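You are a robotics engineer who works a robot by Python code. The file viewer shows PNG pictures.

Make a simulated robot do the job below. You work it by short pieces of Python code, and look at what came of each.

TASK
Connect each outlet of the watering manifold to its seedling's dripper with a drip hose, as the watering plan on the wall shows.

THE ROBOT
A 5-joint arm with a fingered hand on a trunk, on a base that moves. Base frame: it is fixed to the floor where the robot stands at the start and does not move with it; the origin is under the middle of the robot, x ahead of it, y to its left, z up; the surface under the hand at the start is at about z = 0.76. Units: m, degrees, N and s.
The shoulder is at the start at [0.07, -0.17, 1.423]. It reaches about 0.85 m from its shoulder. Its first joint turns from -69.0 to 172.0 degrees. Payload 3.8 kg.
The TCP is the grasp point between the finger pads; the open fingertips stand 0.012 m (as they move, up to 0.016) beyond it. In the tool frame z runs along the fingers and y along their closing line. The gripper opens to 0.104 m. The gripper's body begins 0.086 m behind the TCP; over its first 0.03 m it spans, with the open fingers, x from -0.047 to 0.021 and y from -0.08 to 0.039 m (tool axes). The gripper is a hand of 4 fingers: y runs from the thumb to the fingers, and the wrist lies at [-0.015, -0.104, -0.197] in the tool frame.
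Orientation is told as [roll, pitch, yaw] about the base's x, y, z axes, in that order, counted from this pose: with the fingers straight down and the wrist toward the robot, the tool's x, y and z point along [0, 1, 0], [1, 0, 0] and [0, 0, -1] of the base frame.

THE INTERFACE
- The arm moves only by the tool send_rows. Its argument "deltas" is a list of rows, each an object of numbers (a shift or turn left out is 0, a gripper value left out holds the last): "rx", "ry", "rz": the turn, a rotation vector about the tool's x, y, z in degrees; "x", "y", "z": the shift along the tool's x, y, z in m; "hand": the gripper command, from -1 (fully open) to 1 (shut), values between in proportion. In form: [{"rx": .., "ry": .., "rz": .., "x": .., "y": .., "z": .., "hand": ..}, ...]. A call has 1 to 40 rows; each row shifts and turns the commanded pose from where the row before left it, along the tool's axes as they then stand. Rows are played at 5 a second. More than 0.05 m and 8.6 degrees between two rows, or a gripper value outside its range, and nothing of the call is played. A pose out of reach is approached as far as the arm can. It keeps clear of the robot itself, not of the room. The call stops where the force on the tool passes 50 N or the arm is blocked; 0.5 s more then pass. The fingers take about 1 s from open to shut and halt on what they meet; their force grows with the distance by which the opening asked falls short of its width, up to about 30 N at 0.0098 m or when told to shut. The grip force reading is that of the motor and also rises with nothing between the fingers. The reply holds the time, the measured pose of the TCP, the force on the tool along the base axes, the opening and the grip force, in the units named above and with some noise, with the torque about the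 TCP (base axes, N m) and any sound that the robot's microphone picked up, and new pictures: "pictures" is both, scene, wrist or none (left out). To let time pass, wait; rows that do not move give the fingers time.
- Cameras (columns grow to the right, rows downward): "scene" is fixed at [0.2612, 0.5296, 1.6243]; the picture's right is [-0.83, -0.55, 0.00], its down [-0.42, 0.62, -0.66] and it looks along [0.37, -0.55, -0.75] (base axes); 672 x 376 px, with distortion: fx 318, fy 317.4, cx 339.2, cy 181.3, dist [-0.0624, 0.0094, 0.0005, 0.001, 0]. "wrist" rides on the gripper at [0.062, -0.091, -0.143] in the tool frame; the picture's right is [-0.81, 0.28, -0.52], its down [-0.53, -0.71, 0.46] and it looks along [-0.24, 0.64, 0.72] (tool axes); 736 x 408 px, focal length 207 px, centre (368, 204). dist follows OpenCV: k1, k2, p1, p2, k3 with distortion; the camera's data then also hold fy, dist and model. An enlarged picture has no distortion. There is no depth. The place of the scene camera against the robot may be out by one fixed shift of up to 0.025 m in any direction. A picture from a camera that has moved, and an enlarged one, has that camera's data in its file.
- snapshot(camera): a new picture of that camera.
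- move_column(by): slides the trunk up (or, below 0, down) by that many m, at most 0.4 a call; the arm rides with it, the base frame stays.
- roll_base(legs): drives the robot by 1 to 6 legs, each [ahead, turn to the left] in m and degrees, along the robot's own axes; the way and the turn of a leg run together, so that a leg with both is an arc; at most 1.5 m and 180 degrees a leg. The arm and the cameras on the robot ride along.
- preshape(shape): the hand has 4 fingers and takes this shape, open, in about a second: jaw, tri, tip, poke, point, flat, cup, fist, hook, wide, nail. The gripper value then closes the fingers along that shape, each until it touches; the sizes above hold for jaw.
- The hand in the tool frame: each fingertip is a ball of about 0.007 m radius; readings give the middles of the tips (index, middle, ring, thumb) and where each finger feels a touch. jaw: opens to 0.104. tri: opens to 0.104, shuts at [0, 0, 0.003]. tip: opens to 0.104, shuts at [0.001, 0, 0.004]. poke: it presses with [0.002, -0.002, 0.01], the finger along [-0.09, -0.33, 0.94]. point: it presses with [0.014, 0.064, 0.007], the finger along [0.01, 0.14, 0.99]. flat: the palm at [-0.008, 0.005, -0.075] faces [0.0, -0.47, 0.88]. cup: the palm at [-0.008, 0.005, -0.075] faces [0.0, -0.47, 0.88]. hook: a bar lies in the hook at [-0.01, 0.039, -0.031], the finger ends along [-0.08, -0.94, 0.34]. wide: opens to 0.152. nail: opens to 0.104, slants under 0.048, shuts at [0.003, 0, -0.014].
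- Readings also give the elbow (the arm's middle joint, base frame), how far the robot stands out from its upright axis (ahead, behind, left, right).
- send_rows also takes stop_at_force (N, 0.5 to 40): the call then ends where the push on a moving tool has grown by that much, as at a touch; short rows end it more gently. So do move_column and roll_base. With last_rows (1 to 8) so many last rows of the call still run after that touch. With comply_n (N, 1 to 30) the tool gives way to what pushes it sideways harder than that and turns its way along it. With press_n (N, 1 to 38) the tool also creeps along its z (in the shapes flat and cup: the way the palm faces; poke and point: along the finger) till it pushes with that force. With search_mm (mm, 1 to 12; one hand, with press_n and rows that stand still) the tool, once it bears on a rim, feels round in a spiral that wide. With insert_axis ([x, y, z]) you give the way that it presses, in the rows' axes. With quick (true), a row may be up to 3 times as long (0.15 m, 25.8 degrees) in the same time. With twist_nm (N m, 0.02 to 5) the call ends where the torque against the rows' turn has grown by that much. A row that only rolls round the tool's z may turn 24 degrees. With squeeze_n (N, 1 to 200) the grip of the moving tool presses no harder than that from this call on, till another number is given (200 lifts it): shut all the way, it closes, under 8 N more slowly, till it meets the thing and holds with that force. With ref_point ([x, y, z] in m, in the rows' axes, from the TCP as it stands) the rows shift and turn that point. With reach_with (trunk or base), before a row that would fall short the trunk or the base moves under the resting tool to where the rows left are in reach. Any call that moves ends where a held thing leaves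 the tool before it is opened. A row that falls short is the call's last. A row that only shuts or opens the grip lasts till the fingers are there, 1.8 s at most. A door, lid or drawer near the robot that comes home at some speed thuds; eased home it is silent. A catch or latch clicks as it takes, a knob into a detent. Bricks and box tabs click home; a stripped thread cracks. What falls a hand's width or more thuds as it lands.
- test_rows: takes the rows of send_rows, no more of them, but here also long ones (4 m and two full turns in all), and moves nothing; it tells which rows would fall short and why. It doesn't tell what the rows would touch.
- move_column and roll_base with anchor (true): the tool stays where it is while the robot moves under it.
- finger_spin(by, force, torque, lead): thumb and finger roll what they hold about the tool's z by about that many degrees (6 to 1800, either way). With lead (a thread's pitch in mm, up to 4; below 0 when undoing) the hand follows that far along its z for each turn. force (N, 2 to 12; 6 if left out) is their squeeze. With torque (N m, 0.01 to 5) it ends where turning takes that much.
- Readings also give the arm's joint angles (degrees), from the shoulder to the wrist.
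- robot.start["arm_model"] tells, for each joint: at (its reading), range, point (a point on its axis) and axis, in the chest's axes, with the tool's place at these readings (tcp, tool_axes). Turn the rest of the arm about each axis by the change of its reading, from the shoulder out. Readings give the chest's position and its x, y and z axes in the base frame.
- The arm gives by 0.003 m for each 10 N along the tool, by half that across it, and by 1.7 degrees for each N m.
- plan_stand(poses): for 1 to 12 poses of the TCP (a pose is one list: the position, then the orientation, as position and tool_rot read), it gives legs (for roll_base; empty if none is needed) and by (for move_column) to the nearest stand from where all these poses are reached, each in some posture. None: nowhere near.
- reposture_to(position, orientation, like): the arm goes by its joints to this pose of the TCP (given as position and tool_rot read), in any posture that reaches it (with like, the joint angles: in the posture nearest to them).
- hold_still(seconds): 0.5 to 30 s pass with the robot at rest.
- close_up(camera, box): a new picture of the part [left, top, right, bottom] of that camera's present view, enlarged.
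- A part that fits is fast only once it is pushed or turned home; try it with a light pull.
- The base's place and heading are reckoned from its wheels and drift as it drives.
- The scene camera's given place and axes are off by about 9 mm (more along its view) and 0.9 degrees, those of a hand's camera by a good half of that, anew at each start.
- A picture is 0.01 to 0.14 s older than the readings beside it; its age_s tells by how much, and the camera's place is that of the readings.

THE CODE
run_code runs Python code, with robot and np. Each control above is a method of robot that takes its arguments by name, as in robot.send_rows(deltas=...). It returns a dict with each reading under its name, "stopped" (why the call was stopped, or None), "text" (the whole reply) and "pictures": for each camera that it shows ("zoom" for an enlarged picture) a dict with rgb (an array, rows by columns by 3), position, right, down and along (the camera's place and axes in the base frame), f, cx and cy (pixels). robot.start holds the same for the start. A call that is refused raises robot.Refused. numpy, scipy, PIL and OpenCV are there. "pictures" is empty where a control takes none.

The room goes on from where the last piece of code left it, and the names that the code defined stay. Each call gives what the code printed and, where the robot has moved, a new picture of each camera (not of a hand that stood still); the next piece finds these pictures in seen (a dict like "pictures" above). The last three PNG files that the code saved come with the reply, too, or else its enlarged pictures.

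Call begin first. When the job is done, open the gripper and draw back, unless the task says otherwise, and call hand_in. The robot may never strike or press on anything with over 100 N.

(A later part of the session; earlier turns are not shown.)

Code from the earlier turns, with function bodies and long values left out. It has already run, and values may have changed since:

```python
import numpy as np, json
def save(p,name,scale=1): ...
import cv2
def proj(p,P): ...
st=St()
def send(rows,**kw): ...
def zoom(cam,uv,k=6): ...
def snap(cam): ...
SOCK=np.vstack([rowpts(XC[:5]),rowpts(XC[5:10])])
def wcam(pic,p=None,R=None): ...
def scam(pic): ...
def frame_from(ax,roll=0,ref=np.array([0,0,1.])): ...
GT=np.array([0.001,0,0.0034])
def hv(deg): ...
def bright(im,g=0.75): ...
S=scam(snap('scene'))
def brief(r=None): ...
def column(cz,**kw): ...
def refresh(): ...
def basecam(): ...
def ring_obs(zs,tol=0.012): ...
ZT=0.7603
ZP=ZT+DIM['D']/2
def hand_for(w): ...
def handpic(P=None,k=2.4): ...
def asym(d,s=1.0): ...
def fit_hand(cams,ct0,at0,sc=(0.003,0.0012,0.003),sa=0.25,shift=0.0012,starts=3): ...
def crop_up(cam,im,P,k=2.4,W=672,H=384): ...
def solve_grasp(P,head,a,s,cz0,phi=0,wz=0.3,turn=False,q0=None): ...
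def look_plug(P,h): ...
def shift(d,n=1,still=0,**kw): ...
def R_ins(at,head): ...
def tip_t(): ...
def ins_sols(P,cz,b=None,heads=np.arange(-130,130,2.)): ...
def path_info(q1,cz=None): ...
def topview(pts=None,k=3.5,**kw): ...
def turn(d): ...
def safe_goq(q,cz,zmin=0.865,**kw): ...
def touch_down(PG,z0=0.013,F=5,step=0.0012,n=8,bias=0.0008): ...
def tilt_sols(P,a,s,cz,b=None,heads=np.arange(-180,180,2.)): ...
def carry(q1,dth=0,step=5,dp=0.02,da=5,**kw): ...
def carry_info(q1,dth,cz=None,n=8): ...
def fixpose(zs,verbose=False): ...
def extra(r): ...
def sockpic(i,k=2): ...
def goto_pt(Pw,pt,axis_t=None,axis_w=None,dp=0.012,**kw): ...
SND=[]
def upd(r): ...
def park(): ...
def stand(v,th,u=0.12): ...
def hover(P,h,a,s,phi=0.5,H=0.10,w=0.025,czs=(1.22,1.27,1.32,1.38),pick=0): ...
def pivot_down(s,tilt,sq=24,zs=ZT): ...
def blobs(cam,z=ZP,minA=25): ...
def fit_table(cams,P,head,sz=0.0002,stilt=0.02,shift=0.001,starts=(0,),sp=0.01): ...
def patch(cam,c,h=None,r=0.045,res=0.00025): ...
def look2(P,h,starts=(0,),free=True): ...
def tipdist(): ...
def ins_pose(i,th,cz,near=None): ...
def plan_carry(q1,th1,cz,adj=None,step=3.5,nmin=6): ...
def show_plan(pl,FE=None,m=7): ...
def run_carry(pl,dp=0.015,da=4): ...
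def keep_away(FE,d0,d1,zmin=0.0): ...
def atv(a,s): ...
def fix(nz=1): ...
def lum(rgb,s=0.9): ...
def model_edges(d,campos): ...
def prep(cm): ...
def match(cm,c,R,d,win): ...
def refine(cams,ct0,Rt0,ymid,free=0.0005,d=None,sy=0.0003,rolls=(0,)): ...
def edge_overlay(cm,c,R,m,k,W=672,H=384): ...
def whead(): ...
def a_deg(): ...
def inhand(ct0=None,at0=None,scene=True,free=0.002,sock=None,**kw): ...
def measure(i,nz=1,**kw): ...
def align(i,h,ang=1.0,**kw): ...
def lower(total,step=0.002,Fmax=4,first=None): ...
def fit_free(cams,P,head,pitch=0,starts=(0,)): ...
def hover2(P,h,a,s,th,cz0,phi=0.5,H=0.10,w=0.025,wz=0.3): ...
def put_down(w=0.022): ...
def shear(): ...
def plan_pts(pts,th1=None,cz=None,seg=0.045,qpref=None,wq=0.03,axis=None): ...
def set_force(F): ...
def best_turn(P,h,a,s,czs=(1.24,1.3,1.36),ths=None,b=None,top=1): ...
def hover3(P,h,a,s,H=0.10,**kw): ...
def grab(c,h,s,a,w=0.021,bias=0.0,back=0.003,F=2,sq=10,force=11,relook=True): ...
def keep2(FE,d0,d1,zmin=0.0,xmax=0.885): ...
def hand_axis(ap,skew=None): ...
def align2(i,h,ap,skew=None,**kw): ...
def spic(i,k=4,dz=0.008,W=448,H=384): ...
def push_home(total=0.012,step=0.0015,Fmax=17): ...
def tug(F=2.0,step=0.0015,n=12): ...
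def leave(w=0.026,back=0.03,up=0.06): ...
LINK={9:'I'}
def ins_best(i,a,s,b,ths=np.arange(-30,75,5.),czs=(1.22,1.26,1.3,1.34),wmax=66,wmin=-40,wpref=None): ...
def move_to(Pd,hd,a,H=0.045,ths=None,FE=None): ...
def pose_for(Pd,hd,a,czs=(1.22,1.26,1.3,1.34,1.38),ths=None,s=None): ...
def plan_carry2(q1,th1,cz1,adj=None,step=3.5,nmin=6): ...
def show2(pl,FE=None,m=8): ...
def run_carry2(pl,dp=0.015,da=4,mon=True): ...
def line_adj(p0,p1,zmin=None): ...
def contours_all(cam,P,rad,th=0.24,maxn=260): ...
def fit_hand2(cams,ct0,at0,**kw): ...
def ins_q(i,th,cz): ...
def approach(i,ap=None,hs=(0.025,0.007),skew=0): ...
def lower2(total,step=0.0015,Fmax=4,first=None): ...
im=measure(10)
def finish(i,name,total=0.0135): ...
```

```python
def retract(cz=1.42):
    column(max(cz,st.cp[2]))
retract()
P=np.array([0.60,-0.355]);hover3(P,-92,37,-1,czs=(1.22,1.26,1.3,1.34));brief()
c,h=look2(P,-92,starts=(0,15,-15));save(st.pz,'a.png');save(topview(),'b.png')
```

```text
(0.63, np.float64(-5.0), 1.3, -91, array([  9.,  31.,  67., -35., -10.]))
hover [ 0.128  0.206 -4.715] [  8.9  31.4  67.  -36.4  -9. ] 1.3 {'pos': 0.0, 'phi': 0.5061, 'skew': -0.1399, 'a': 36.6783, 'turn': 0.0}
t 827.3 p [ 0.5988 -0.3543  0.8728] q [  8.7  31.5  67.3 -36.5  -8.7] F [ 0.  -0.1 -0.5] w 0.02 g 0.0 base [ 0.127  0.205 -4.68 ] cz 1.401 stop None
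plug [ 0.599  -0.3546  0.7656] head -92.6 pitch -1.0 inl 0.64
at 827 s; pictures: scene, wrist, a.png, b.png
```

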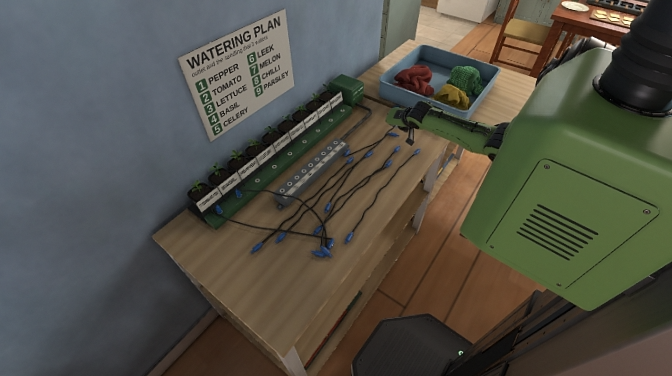

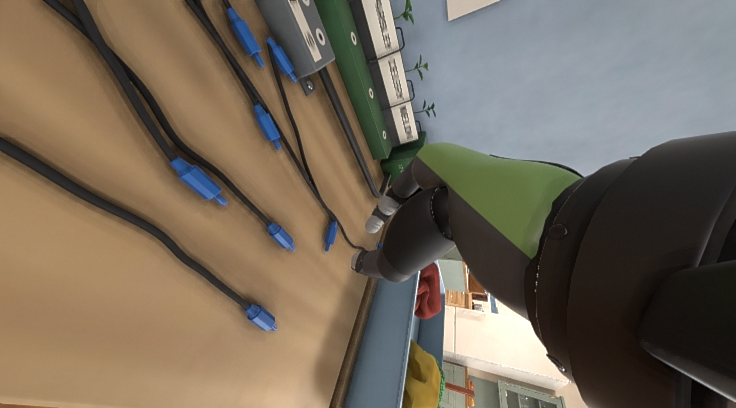

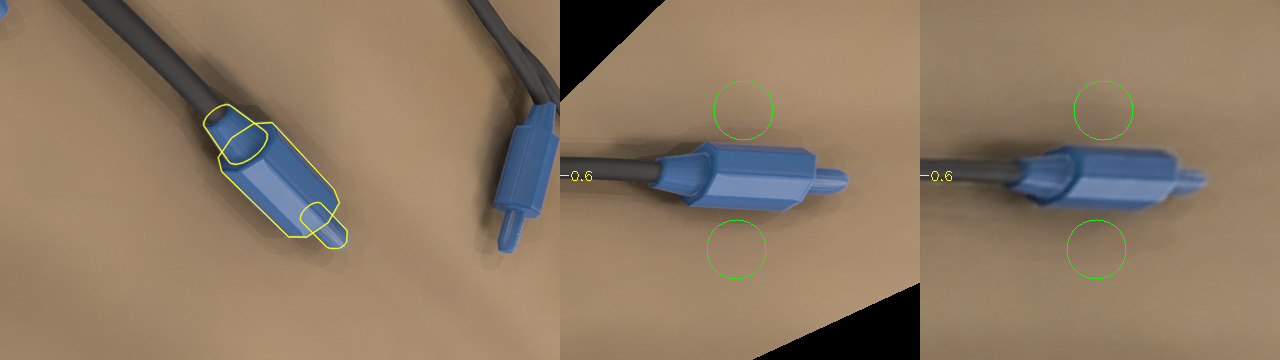

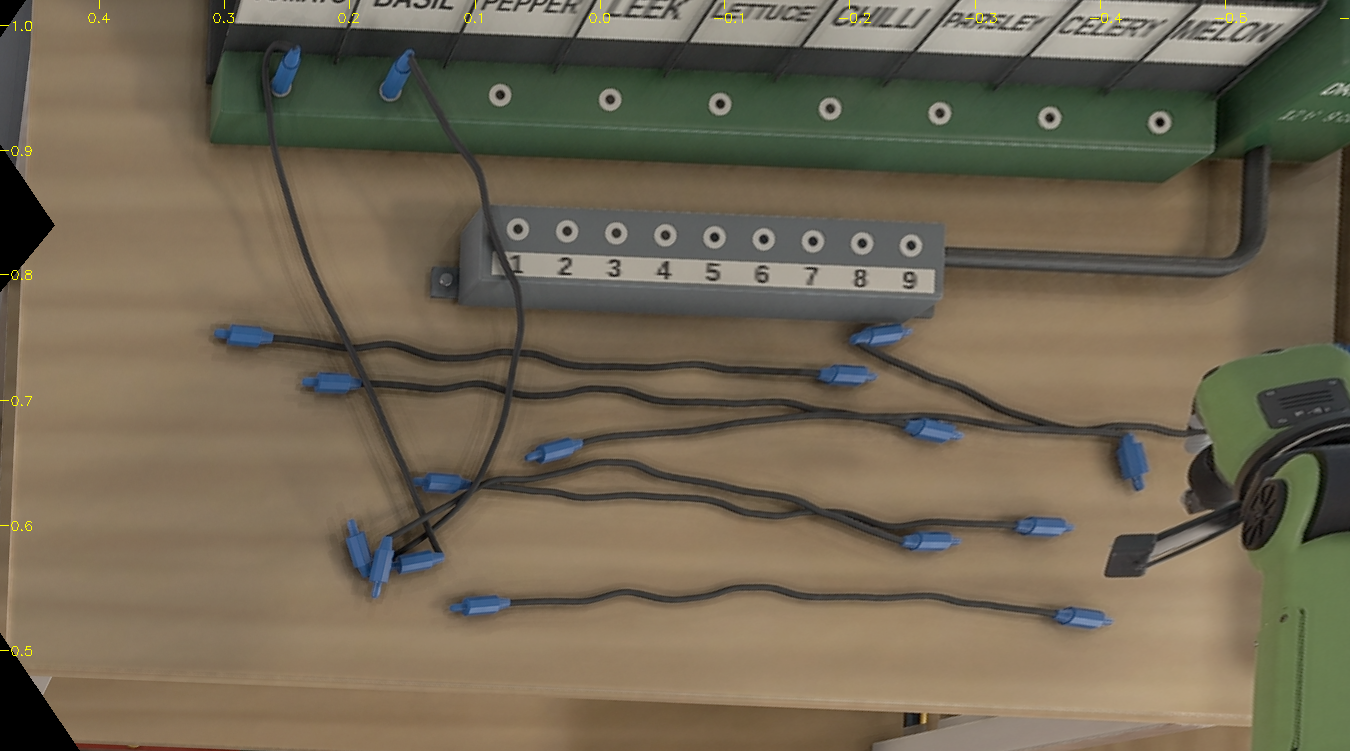

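```python
def szoom(P,k=6,up=2):
    z=scam(zoom('scene',proj(S,np.r_[P[:2],0.765]),k));return cv2.resize(bright(z['rgb']),None,fx=up,fy=up,interpolation=cv2.INTER_CUBIC)
a=szoom([0.6,0.14],6,3);save(a[250:900,500:1500],'a.png')
a=szoom([0.61,-0.18],6,3);save(a[250:900,500:1500],'b.png')
```

```text
at 827 s; pictures: a.png, b.png
```

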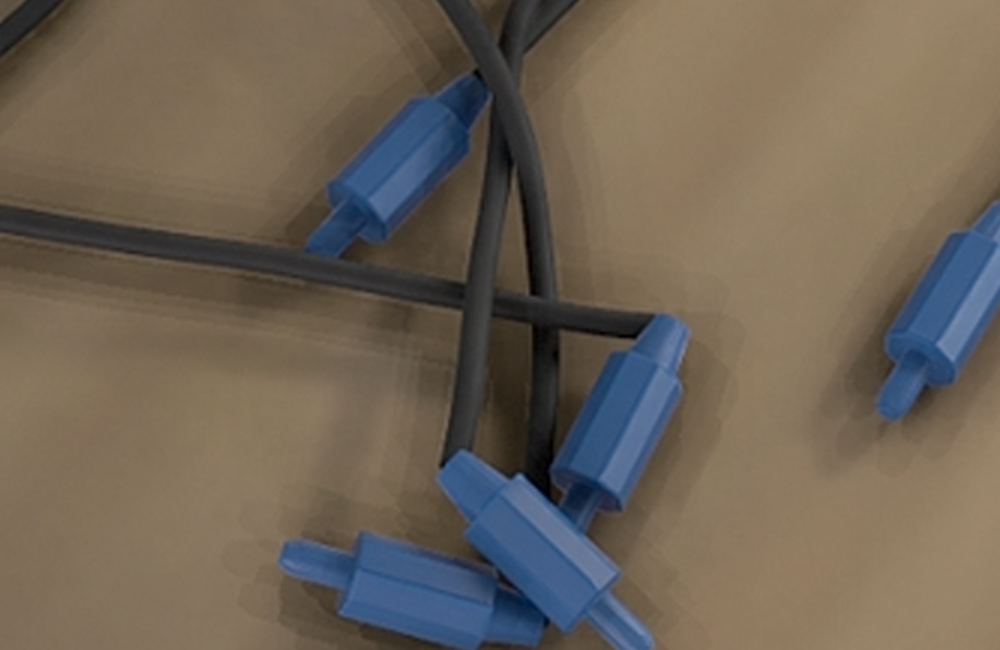

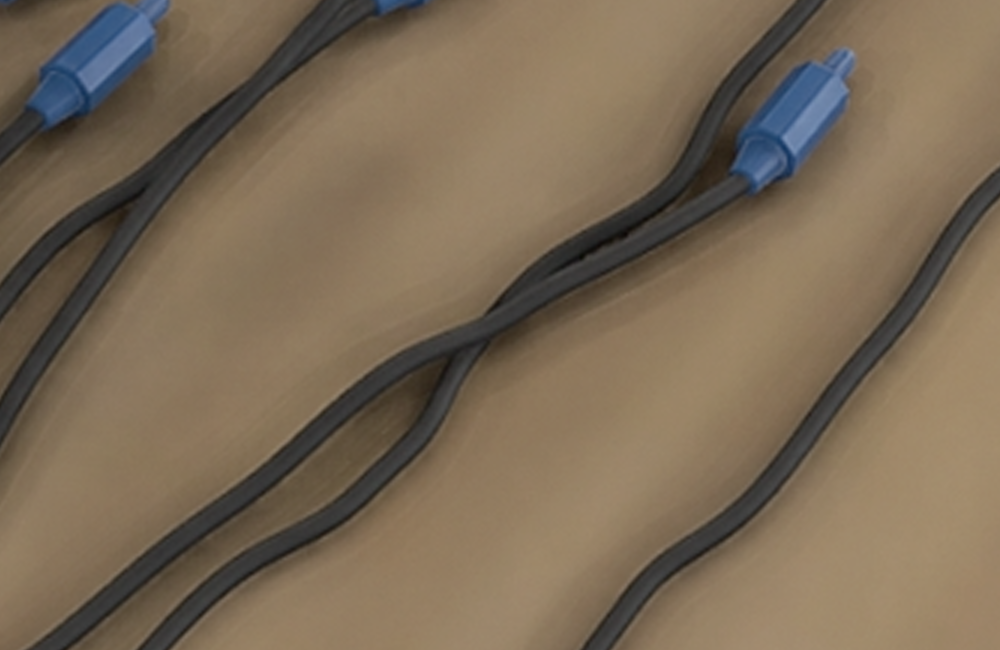

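```python
P=np.array([0.525,-0.387]);hover3(P,-94,37,-1,czs=(1.22,1.26,1.3,1.34));brief()
c,h=look2(P,-94,starts=(0,15,-15));save(st.pz,'a.png')
```

```text
(0.23, np.float64(-14.0), 1.34, -94, array([ 10.,  26.,  60., -27., -17.]))
hover [  0.128   0.205 -14.034] [ 10.4  26.   60.5 -27.6 -17.2] 1.34 {'pos': 0.0, 'phi': 0.502, 'skew': -0.1079, 'a': 36.7854, 'turn': -0.0}
t 831.6 p [ 0.5261 -0.3838  0.8718] q [ 10.4  25.9  60.6 -27.8 -17.2] F [-0.5  0.2 -0. ] w 0.02 g 0.1 base [  0.128   0.205 -14.011] cz 1.439 stop None
plug [ 0.5256 -0.3853  0.7659] head -98.1 pitch -1.3 inl 0.68
at 832 s; pictures: scene, wrist, a.png
```

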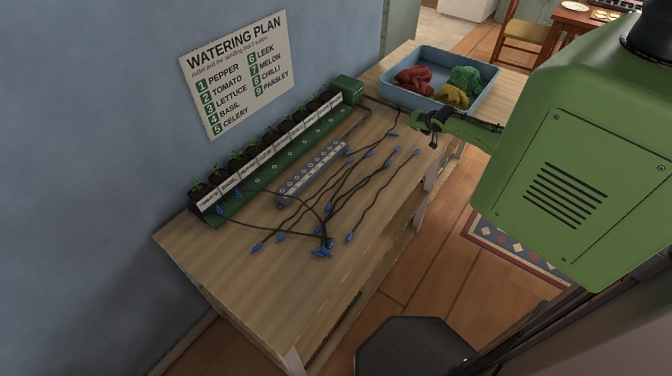

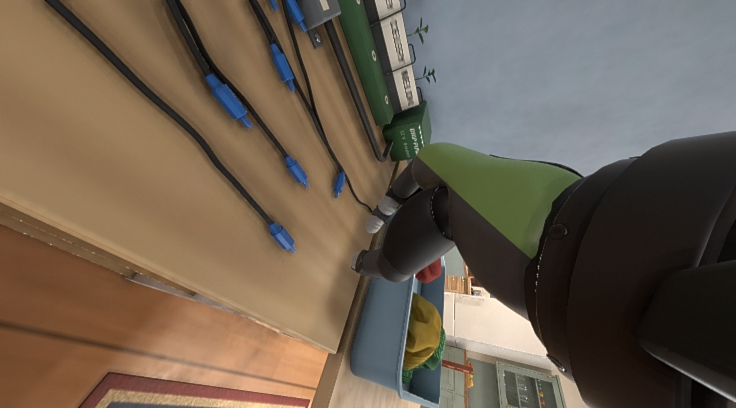

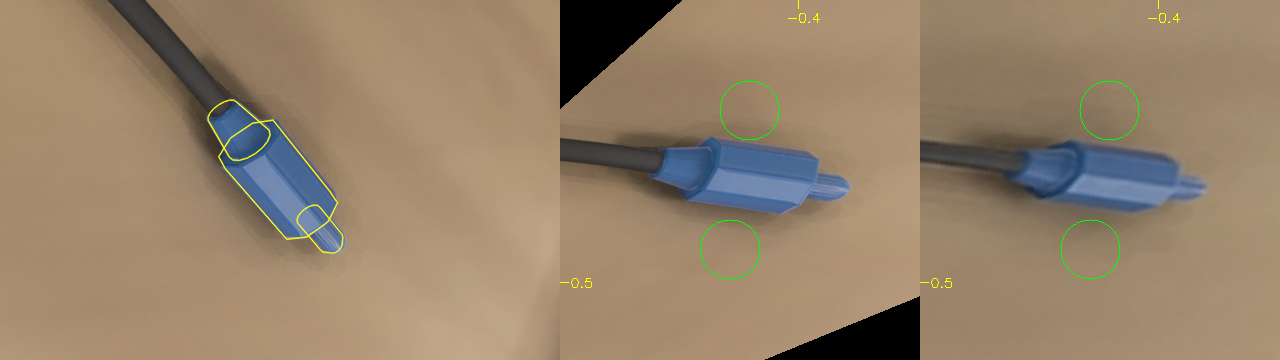

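```python
def grab2(c,h,s,a,w=0.021,bias=0.0,back=0.003,F=2,sq=10,force=12,relook=True,lift=0.03):
    st.s=s;send([{'hand':hand_for(w)},{},{}])
    def tgt(c,h): return np.array([c[0],c[1],0])-back*hv(h)+(bias-st.tips[[0,3],1].mean()-0.0005)*st.R[:,1]*[1,1,0]
    g=st.p+st.R@GT;shift(np.r_[(tgt(c,h)-g)[:2],0]);column(st.cp[2]-(g[2]-ZT-0.045));refresh()
    if relook:
        try:
            z=wcam(zoom('wrist',proj(basecam(),c),6));st.sel=(c,frame_from(hv(h),0))
            c2,h2,R,inl=fit_table([z],c,h,sz=0.0003,sp=0.003)
            print('relook',((c2-c)*1e3).round(1),'%.1f inl %.2f'%(h2-h,inl))
            if inl>0.5 and np.linalg.norm(c2-c)<0.005 and abs(h2-h)<8: c=c2
        except Exception as e: print('relook failed',e)
        finally: st.sel=None
    g=st.p+st.R@GT;d=(tgt(c,h)-g)[:2]
    if np.linalg.norm(d)>0.001: shift(np.r_[d,0])
    column(st.cp[2]-(g[2]-ZT-0.022));r=column(st.cp[2]-0.02,stop_at_force=1.5)
    for k in range(8):
        upd(robot.move_column(by=-0.0009));refresh();g=st.p+st.R@GT
        if st.F[2]>F: break
    st.hdown=(g[2]-ZT)*1e3
    print('down',((g-tgt(c,h)-[0,0,ZT])*1e3).round(1),st.F.round(1),[t is not None for t in st.r.get('touch')])
    r=send([{'hand':1.0},{},{}],squeeze_n=sq);print('closed',r['gripper_force'],shear(),st.F.round(1))
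    upd(robot.move_column(by=0.014));set_force(force);column(st.cp[2]+lift);refresh()
    ct0,at0=np.array([0,0,0.004])+atv(a,s)*back,atv(a,s)
    try: im=inhand(ct0,at0,scene=False)
    except Exception as e: print(e);im=np.zeros((8,8,3),np.uint8);st.fit={'inl':0}
    if st.fit['inl']<0.25 or abs(a_deg()-a)>20: print('fit doubtful -> nominal');st.ct,st.at=ct0,at0
    return im
im=grab2(c,h,-1,37);save(im,'a.png');brief()
def plan_ins(i,th,cz,FE,d0=None,d1=None,H=0.065,zmin=0.85,ap=None,xmax=0.885):
    sv=st.at.copy();st.at=atv(ap if ap else max(a_deg(),32 if st.s<0 else 24),st.s)
    try: q1,w=ins_q(i,th,cz)
    finally: st.at=sv
    print(q1.round(),round(w));FE=np.r_[FE[:2],ZP]
    d0=np.linalg.norm((st.p-FE)[:2])-0.01 if d0 is None else d0;d1=np.linalg.norm((SOCK[i]-FE)[:2]) if d1 is None else d1
    pl=plan_carry2(q1,th,cz+H,adj=keep2(FE,d0,d1,zmin,xmax),nmin=10);show2(pl,FE,m=11);return pl
pl=plan_ins(11,20,1.23,np.array([0.535,0.092]))
```

```text
relook [-0.7  1.1  0.6] 0.1 inl 0.70
down [ 0.7 -1.2  8.2] [-0.1  0.1  2. ] [True, False, False, True]
closed 9.4 [0.6, 22.4, 1.6] [0.7 0.  2.9]
force 12.0 shear [-0.2, 22.9, 1.2]
inhand ct [1.5 1.1 5.6] a 36.7 skew 0.1 sh [0. 0. 0.] inl 0.33 out 0.00 [281] dist 22.9 g 12.0
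t 843.9 p [ 0.5277 -0.3822  0.8147] q [ 10.5  25.5  60.2 -27.6 -17.4] F [ 0.2 -0.3  0.1] w 0.0075 g 12.0 base [  0.128   0.205 -14.011] cz 1.385 stop None
[ 24.  21.  64. -31.  88.] 43
path [[0.53, -0.38, 0.81], [0.58, -0.36, 0.85], [0.64, -0.34, 0.85], [0.7, -0.32, 0.85], [0.76, -0.28, 0.85], [0.81, -0.23, 0.85], [0.86, -0.17, 0.85], [0.88, -0.1, 0.85], [0.88, -0.03, 0.86], [0.9, 0.03, 0.87], [0.92, 0.09, 0.89]] low 0.805 maxx 0.922 [0.47, 0.46, 0.45, 0.44, 0.43, 0.42, 0.42, 0.4, 0.37, 0.37, 0.38]
at 844 s; pictures: scene, wrist, a.png
```

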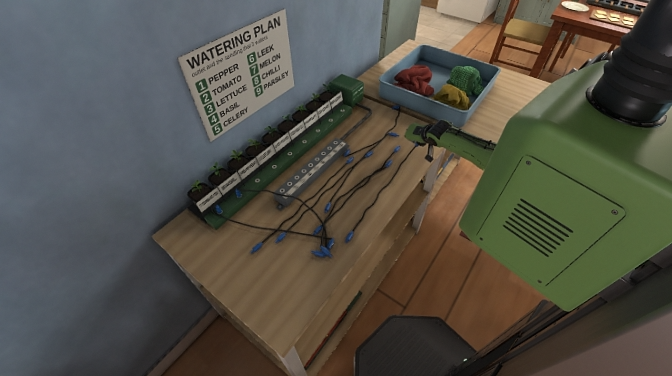

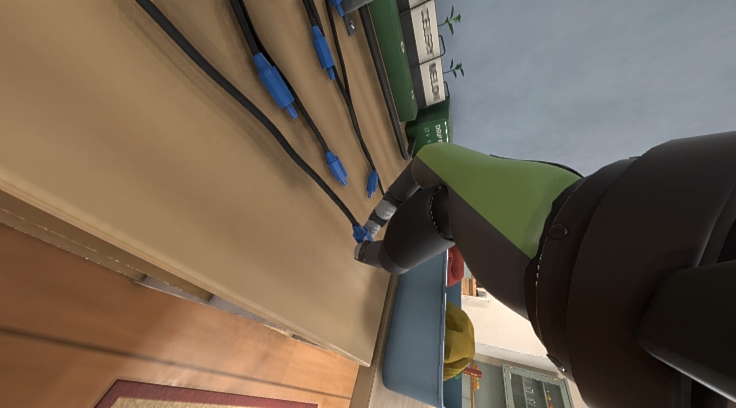

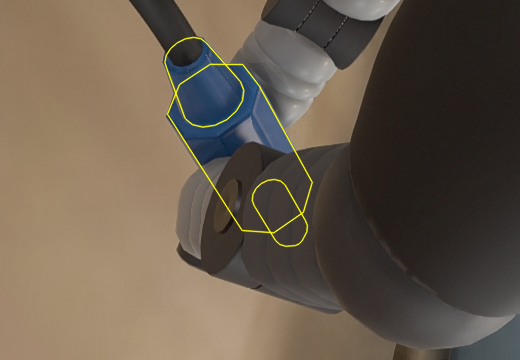

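```python
column(st.cp[2]+0.05)
pl=plan_ins(11,20,1.23,np.array([0.535,0.092]),d0=0.462,d1=0.43,zmin=0.885,H=0.07,xmax=0.9)
run_carry2(pl);refresh();brief();print(shear())
im=measure(11);save(im,'a.png')
```

```text
[ 25.  21.  64. -31.  88.] 43
path [[0.53, -0.38, 0.87], [0.58, -0.36, 0.88], [0.64, -0.35, 0.88], [0.7, -0.33, 0.88], [0.77, -0.29, 0.89], [0.83, -0.24, 0.89], [0.88, -0.18, 0.89], [0.9, -0.12, 0.89], [0.9, -0.04, 0.89], [0.92, 0.03, 0.89], [0.92, 0.09, 0.89]] low 0.856 maxx 0.927 [0.48, 0.46, 0.46, 0.45, 0.45, 0.45, 0.44, 0.42, 0.39, 0.39, 0.38]
t 877.4 p [0.9163 0.0959 0.8927] q [ 24.9  20.8  63.7 -30.5  87.2] F [-0.  -0.  -0.1] w 0.0081 g 11.6 base [ 0.127  0.206 20.004] cz 1.302 stop None
[-0.5, 22.4, 0.6]
fix [0, 1, 11] [-0.4  1.2 -1.1] [-0.    0.02  0.04] res 0.21
inhand ct [0.9 0.5 5.4] a 23.5 skew 0.0 sh [ 0.3 -0.1  0.1] inl 0.44 out 0.00 [386, 142] dist 22.4 g 11.8
tip-sock mm [-3.9 -0.7 69.8] tilt [-9.5 -9.1] F [-0.   0.2  0. ] w 44
at 878 s; pictures: scene, wrist, a.png
```

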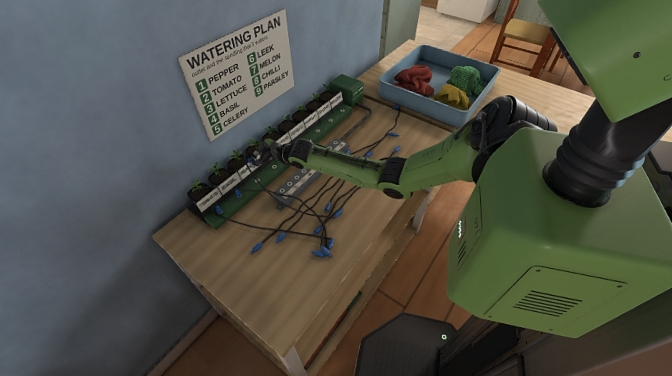

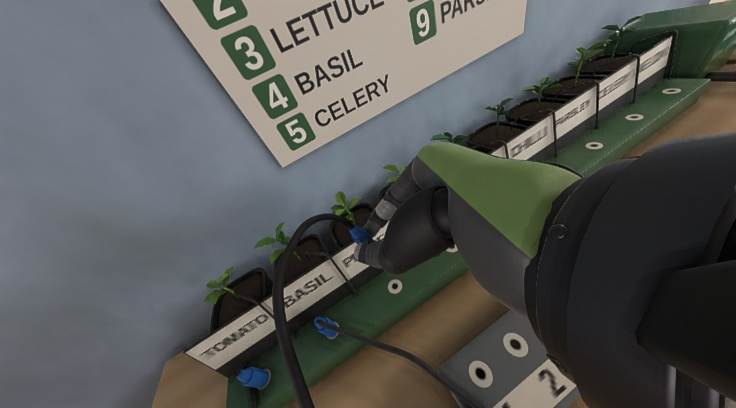

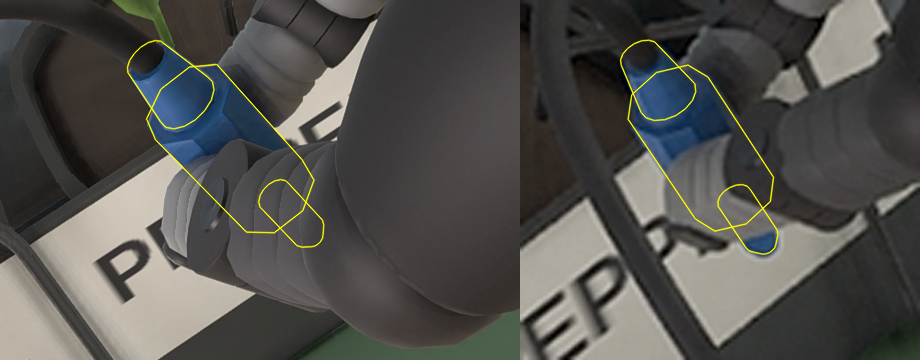

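```python
im=approach(11,ap=31);save(im,'a.png');save(np.hstack([spic(11),sockpic(11,1)]),'b.png')
```

```text
fix [14, 15, 16] [-0.   2.8 -0. ] [-0.04  0.   -0.07] res 0.08
inhand ct [0.6 0.4 5.2] a 24.2 skew 1.5 sh [-0.5  0.3 -0.2] inl 0.55 out 0.00 [392, 130] dist 22.4 g 12.3
tip-sock mm [-1.1 -0.4 25.3] tilt [-3.7 -5.7] F [-0.1 -0.5 -0.6] w 44
fix [14, 15, 16] [-0.8  2.2 -0.4] [0.01 0.   0.06] res 0.11
inhand ct [0.7 0.2 5.1] a 26.3 skew 4.9 sh [ 0.2  0.6 -0. ] inl 0.55 out 0.00 [395, 85] dist 23.1 g 12.1
tip-sock mm [2.6 0.4 8.2] tilt [-0.2 -7. ] F [0.2 0.2 0. ] w 43
[0.4, 23.1, 0.9]
at 882 s; pictures: scene, wrist, a.png, b.png
```

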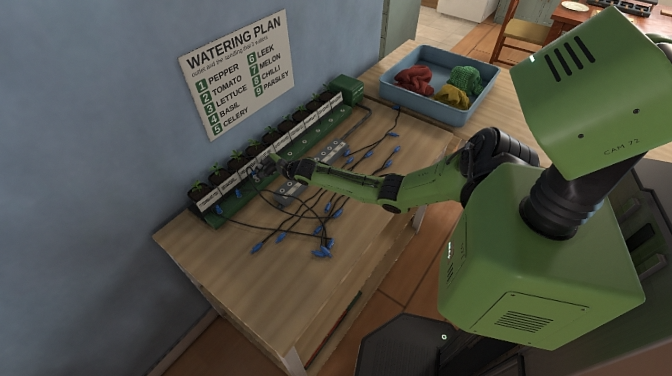

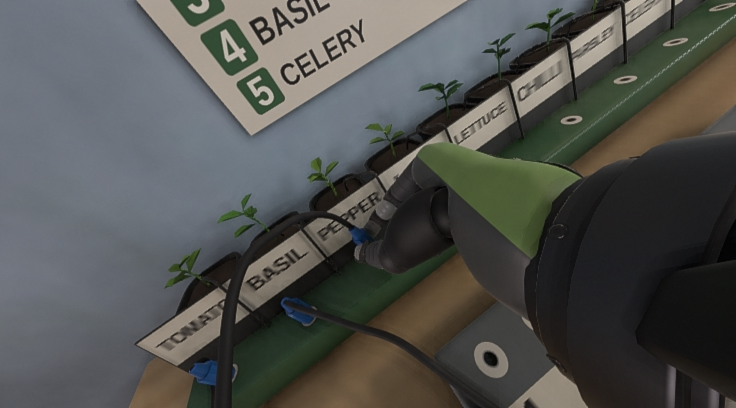

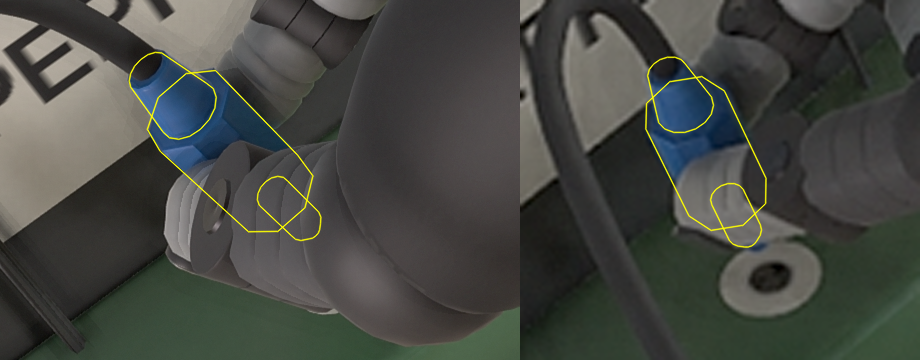

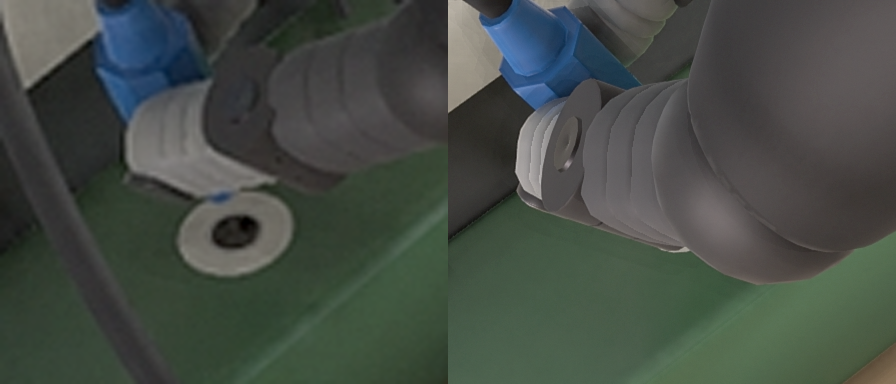

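```python
lower2(0.014,0.0015,4,first=0.005)
im=measure(11,ssk=0.03);save(im,'a.png');print(shear(),st.r['touch'])
```

```text
5.0:[-0.1, -0.0, -0.4]/23.1 6.5:[0.0, -0.3, -0.3]/23.2 8.0:[-0.1, -0.4, 0.3]/23.2 9.5:[-0.9, 0.3, 0.3]/22.4 11.0:[0.5, -0.3, 1.7]/22.4 12.5:[0.4, -0.9, 3.2]/21.0 14.0:[0.3, -0.6, 4.8]/21.0 g 26.7
fix [13, 14, 15, 16] [-0.3  2.4  0.1] [-0.07  0.    0.11] res 0.21
inhand ct [1.7 1.1 4.9] a 22.8 skew -1.6 sh [ 0.2 -0.   0.1] inl 0.47 out 0.00 [391, 137] dist 20.8 g 26.8
tip-sock mm [ 0.2  0.3 -2.3] tilt [-7.  -4.6] F [ 0.3 -0.2  4.7] w 43
[0.0, 20.8, 1.3] [[0.0009, 0.0081, 0.0044], None, None, [0.0017, -0.0051, 0.0028]]
at 891 s; pictures: scene, wrist, a.png
```

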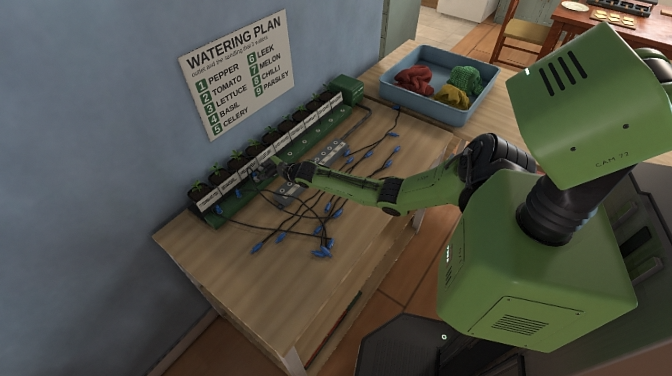

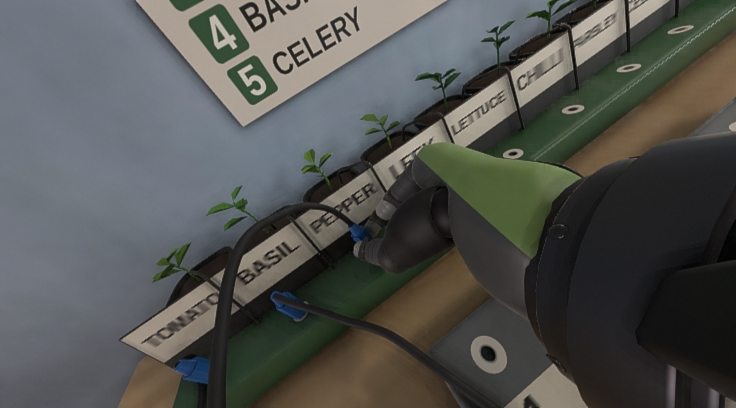

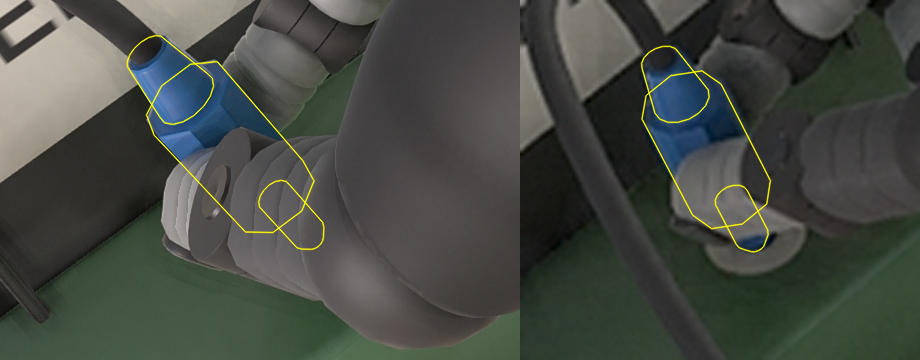

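```python
def straighten(i,k=0.9):
    d=(SOCK[i]-(st.p+st.R@st.ct))*[k,k,0];print('straighten',(d*1e3).round(1))
    if np.linalg.norm(d)>0.0012: shift(d);refresh();print(st.F.round(1),shear())
straighten(11);lower2(0.003,0.0015,7)
im=measure(11,ssk=0.03);save(im,'a.png');print(shear(),st.r['touch'])
```

```text
straighten [-2.9 -2.  -0. ]
[ 2.5 -0.2  2.6] [0.4, 21.9, 2.9]
1.5:[2.2, 0.2, 4.0]/21.9 3.0:[2.0, 0.6, 4.8]/21.7 g 26.4
fix [13, 14, 15, 16] [-0.6  3.7 -0.6] [-0.03  0.    0.11] res 0.12
inhand ct [1.9 1.4 5. ] a 28.1 skew 1.2 sh [-0.2  0.4 -0.1] inl 0.46 out 0.00 [383, 86] dist 21.7 g 26.6
tip-sock mm [ 0.4  0.4 -5.3] tilt [-1.2 -3. ] F [2.5 0.6 4.9] w 43
[1.4, 21.7, 2.7] [[-0.0008, 0.0082, 0.004], None, None, [0.0008, -0.0049, 0.0026]]
at 895 s; pictures: scene, wrist, a.png
```

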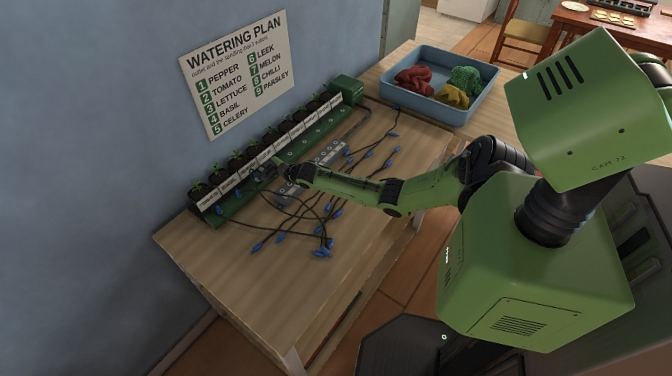

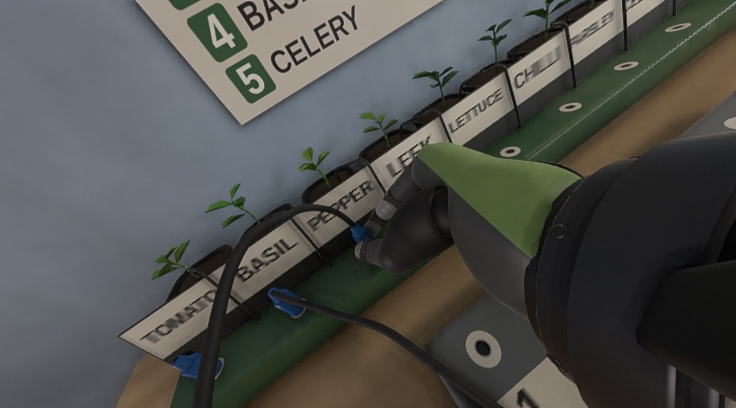

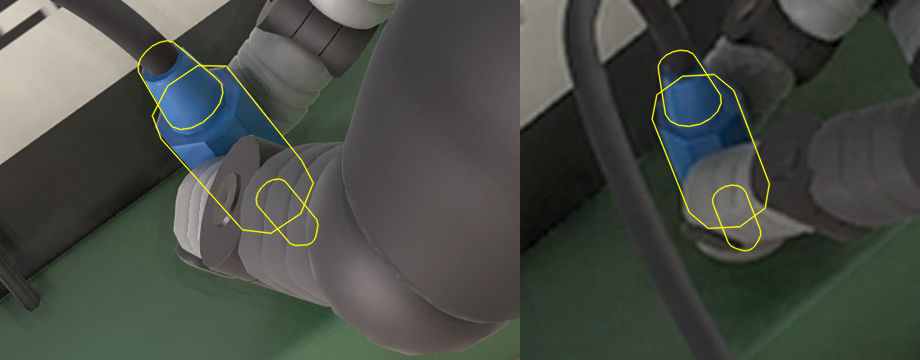

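```python
def push_home(total=0.012,step=0.0015,Fmax=17):
    n0=len(SND);log=[];d=0
    while d<total:
        upd(robot.move_column(by=-step));d+=step;refresh();log.append('%.1f:%s/%.1f'%(d*1e3,st.F.round(1).tolist(),tipdist()))
        if any('snap' in s for t,s in SND[n0:]) or st.F[2]>Fmax or tipdist()<17.5: break
    print(' '.join(log),shear(),[t is not None for t in st.r.get('touch')]);return any('snap' in s for t,s in SND[n0:])
print(finish(11,'H'))
save(np.hstack([spic(11,3),sockpic(11,1)]),'b.png')
```

```text
902.2 heard: snap
1.5:[1.8, 0.4, 5.0]/21.7 3.0:[1.7, 0.6, 7.0]/21.7 4.5:[1.7, -0.2, 7.4]/21.0 6.0:[0.7, -0.9, 9.0]/21.4 7.5:[0.9, -0.9, 10.3]/21.4 9.0:[0.7, -1.7, 11.6]/21.4 10.5:[0.9, -1.5, 10.0]/21.2 [1.0, 21.2, 1.4] [True, False, True, True]
tug [6.3, 3.6, 2.7, -0.4, -1.1, -3.8] 
F [ 0.6 -0.5  0.2]
True
at 915 s; pictures: scene, wrist, b.png
```

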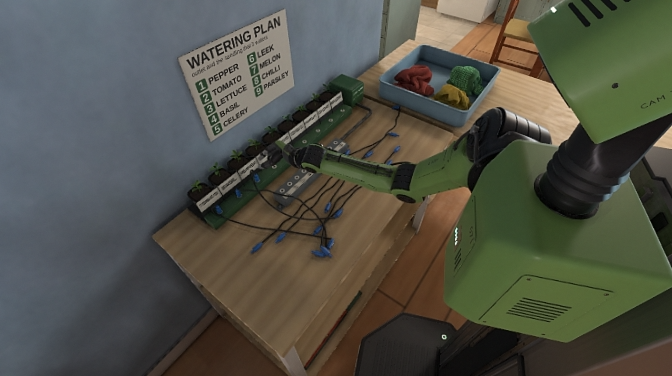

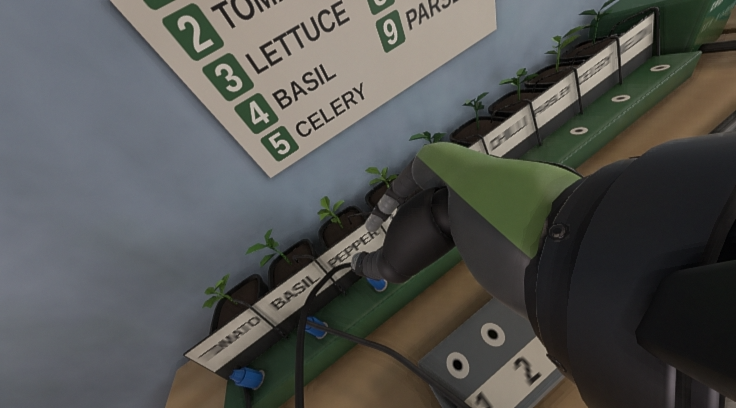

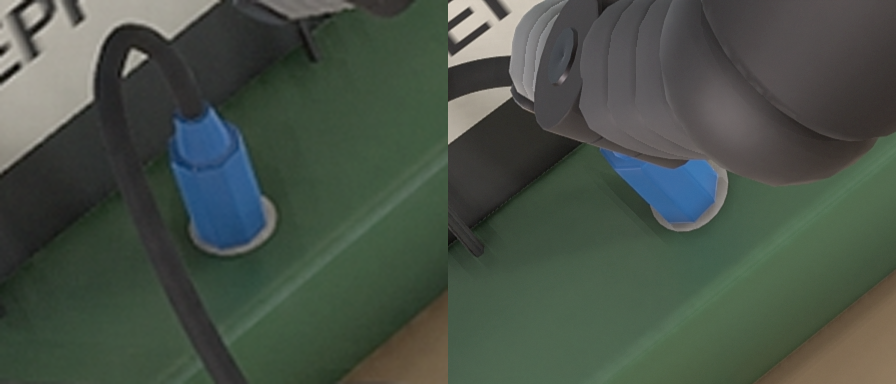

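```python
retract(1.45)
P=np.array([0.587,-0.262]);hover3(P,-88,37,-1,czs=(1.22,1.26,1.3,1.34),H=0.13);brief()
save(topview(),'b.png');print(blobs(wcam(snap('wrist'))))
```

```text
(1.8, np.float64(-2.0), 1.22, -87, array([ -5.,  36., 101., -57.,  -2.]))
hover [ 0.129  0.207 -1.595] [ -4.7  36.4 101.  -58.4  -0.4] 1.219 {'pos': 0.0, 'phi': 0.5129, 'skew': -0.1691, 'a': 36.5349, 'turn': 0.0}
t 925.8 p [ 0.5863 -0.2616  0.9023] q [ -4.6  36.2 100.7 -58.4  -0.7] F [-0.5  0.6 -0.1] w 0.0227 g 0.1 base [ 0.128  0.206 -1.555] cz 1.350 stop None
[([0.72, -0.196], 224), ([0.753, -0.225], 188), ([0.677, -0.264], 210), ([0.586, -0.26], 305), ([0.652, -0.427], 83), ([0.598, -0.352], 124)]
at 926 s; pictures: scene, wrist, b.png
```

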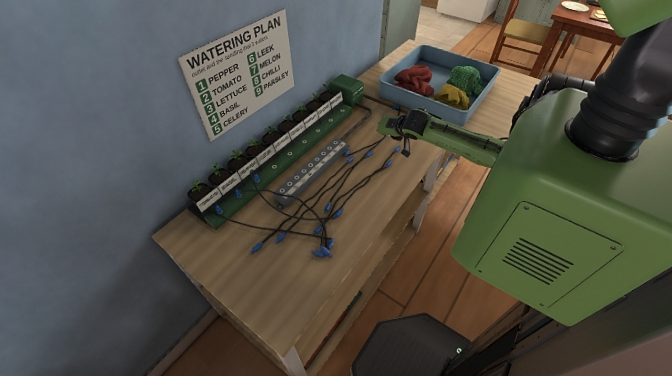

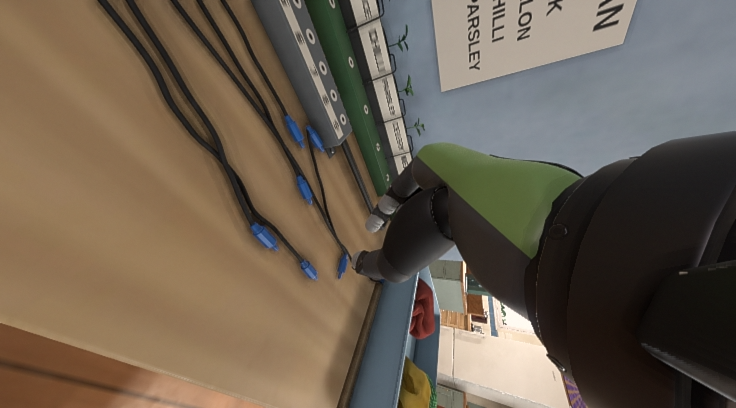

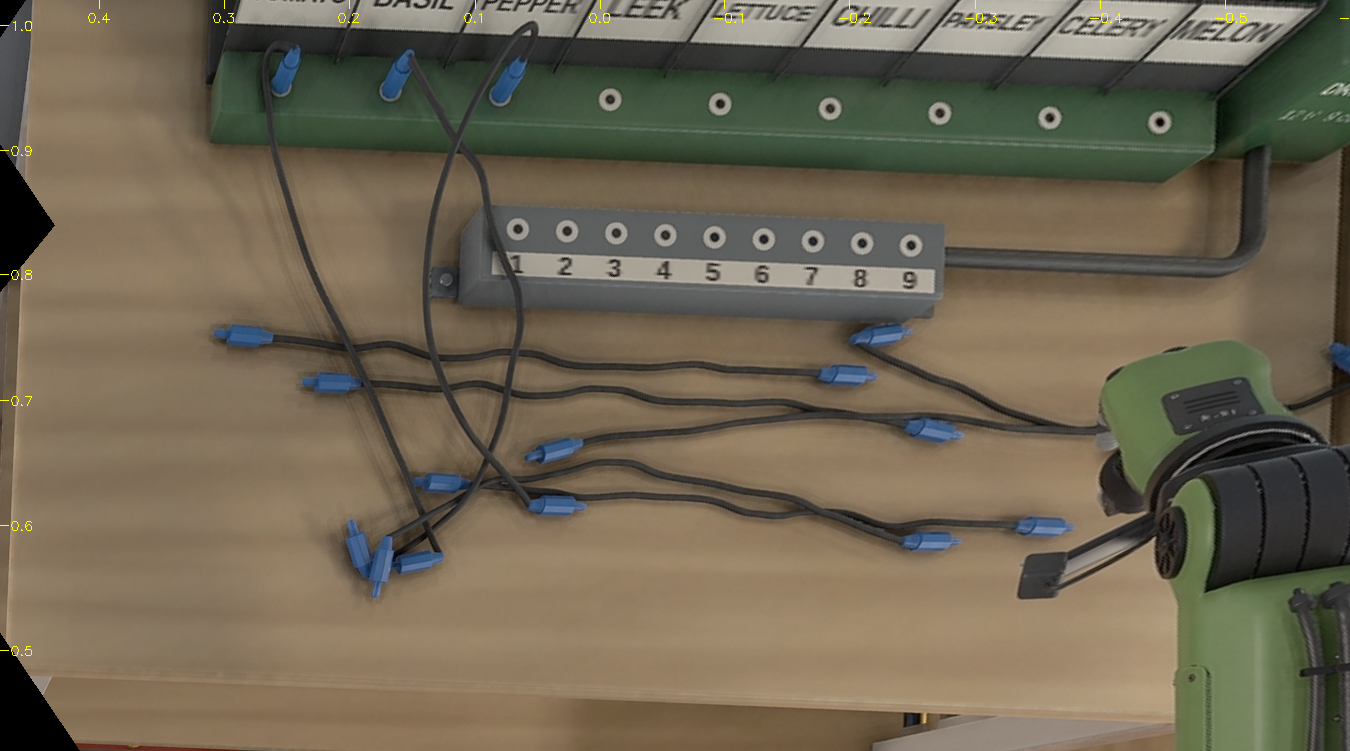

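```python
P=np.array([0.599,-0.3546]);hover3(P,-92.6,38,-1,czs=(1.26,1.3,1.34))
c,h=look2(P,-92.6);
im=grab2(c,h,-1,38,lift=0.015);save(im,'a.png');brief()
```

```text
(0.39, np.float64(-8.0), 1.26, -92, array([ 10.,  30.,  75., -43., -13.]))
hover [ 0.128  0.207 -8.098] [ 10.8  29.9  74.9 -44.2 -13.1] 1.26 {'pos': 0.0, 'phi': 0.5038, 'skew': -0.1352, 'a': 37.7142, 'turn': 0.0}
plug [ 0.5983 -0.3556  0.7659] head -93.0 pitch -0.4 inl 0.65
relook [-1.1  1.6  0.5] 0.4 inl 0.53
down [ 0.6 -0.7  7.5] [0.5 0.7 2.7] [True, False, False, True]
closed 9.8 [1.1, 22.7, 0.0] [0.4 0.1 2.8]
force 11.8 shear [0.1, 22.2, 2.3]
inhand ct [ 3.7  0.3 -3.1] a 5.0 skew 18.0 sh [0. 0. 0.] inl 0.03 out 0.03 [519] dist 22.1 g 11.8
fit doubtful -> nominal
t 944.9 p [ 0.5986 -0.3489  0.7992] q [ 10.2  29.9  76.4 -45.1 -12.6] F [ 0.1 -0.1 -0.5] w 0.0106 g 11.8 base [ 0.128  0.206 -8.052] cz 1.284 stop None
at 945 s; pictures: scene, wrist, a.png
```

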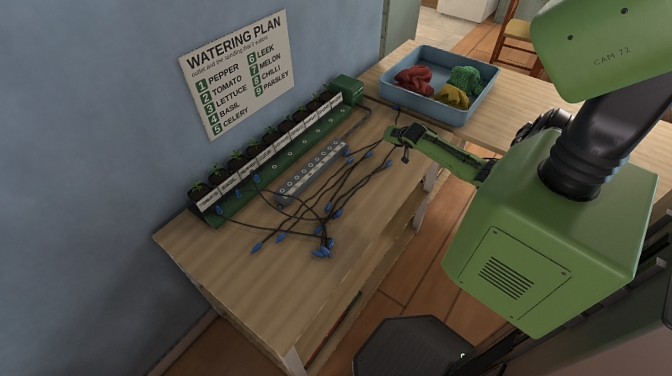

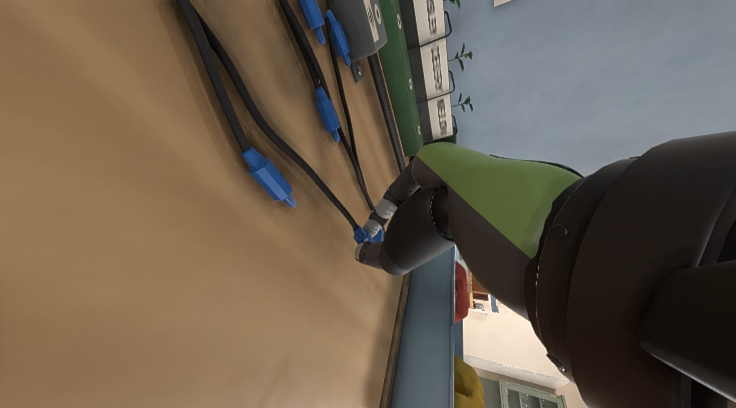

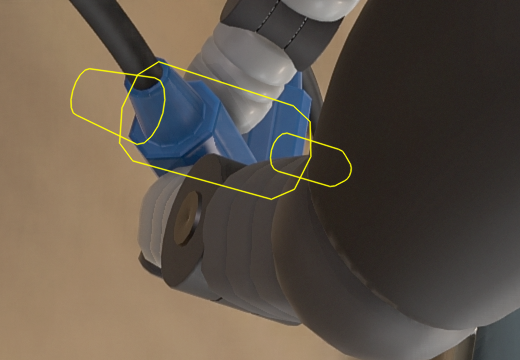

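```python
pl=plan_pts([np.array([0.6,-0.48,0.80])],qpref=[-25,-14],wq=0.02);show_plan(pl);print(pl[-1][0].round(),(pl[-1][3]@st.at).round(2))
run_carry(pl,dp=0.008);refresh();brief();print(shear())
save(topview(),'b.png')
```

```text
path [[0.6, -0.35, 0.8], [0.6, -0.39, 0.8], [0.6, -0.44, 0.8], [0.6, -0.48, 0.8]] low 0.789 maxx 0.648 
[ 25.  35.  44. -25. -14.] [-0.16 -0.98  0.06]
t 949.5 p [ 0.5994 -0.4799  0.8009] q [ 25.1  34.9  44.2 -25.1 -14. ] F [-0.3  0.1  0.1] w 0.0094 g 11.5 base [ 0.128  0.206 -8.052] cz 1.284 stop None
[1.0, 22.9, 1.2]
at 949 s; pictures: scene, wrist, b.png
```

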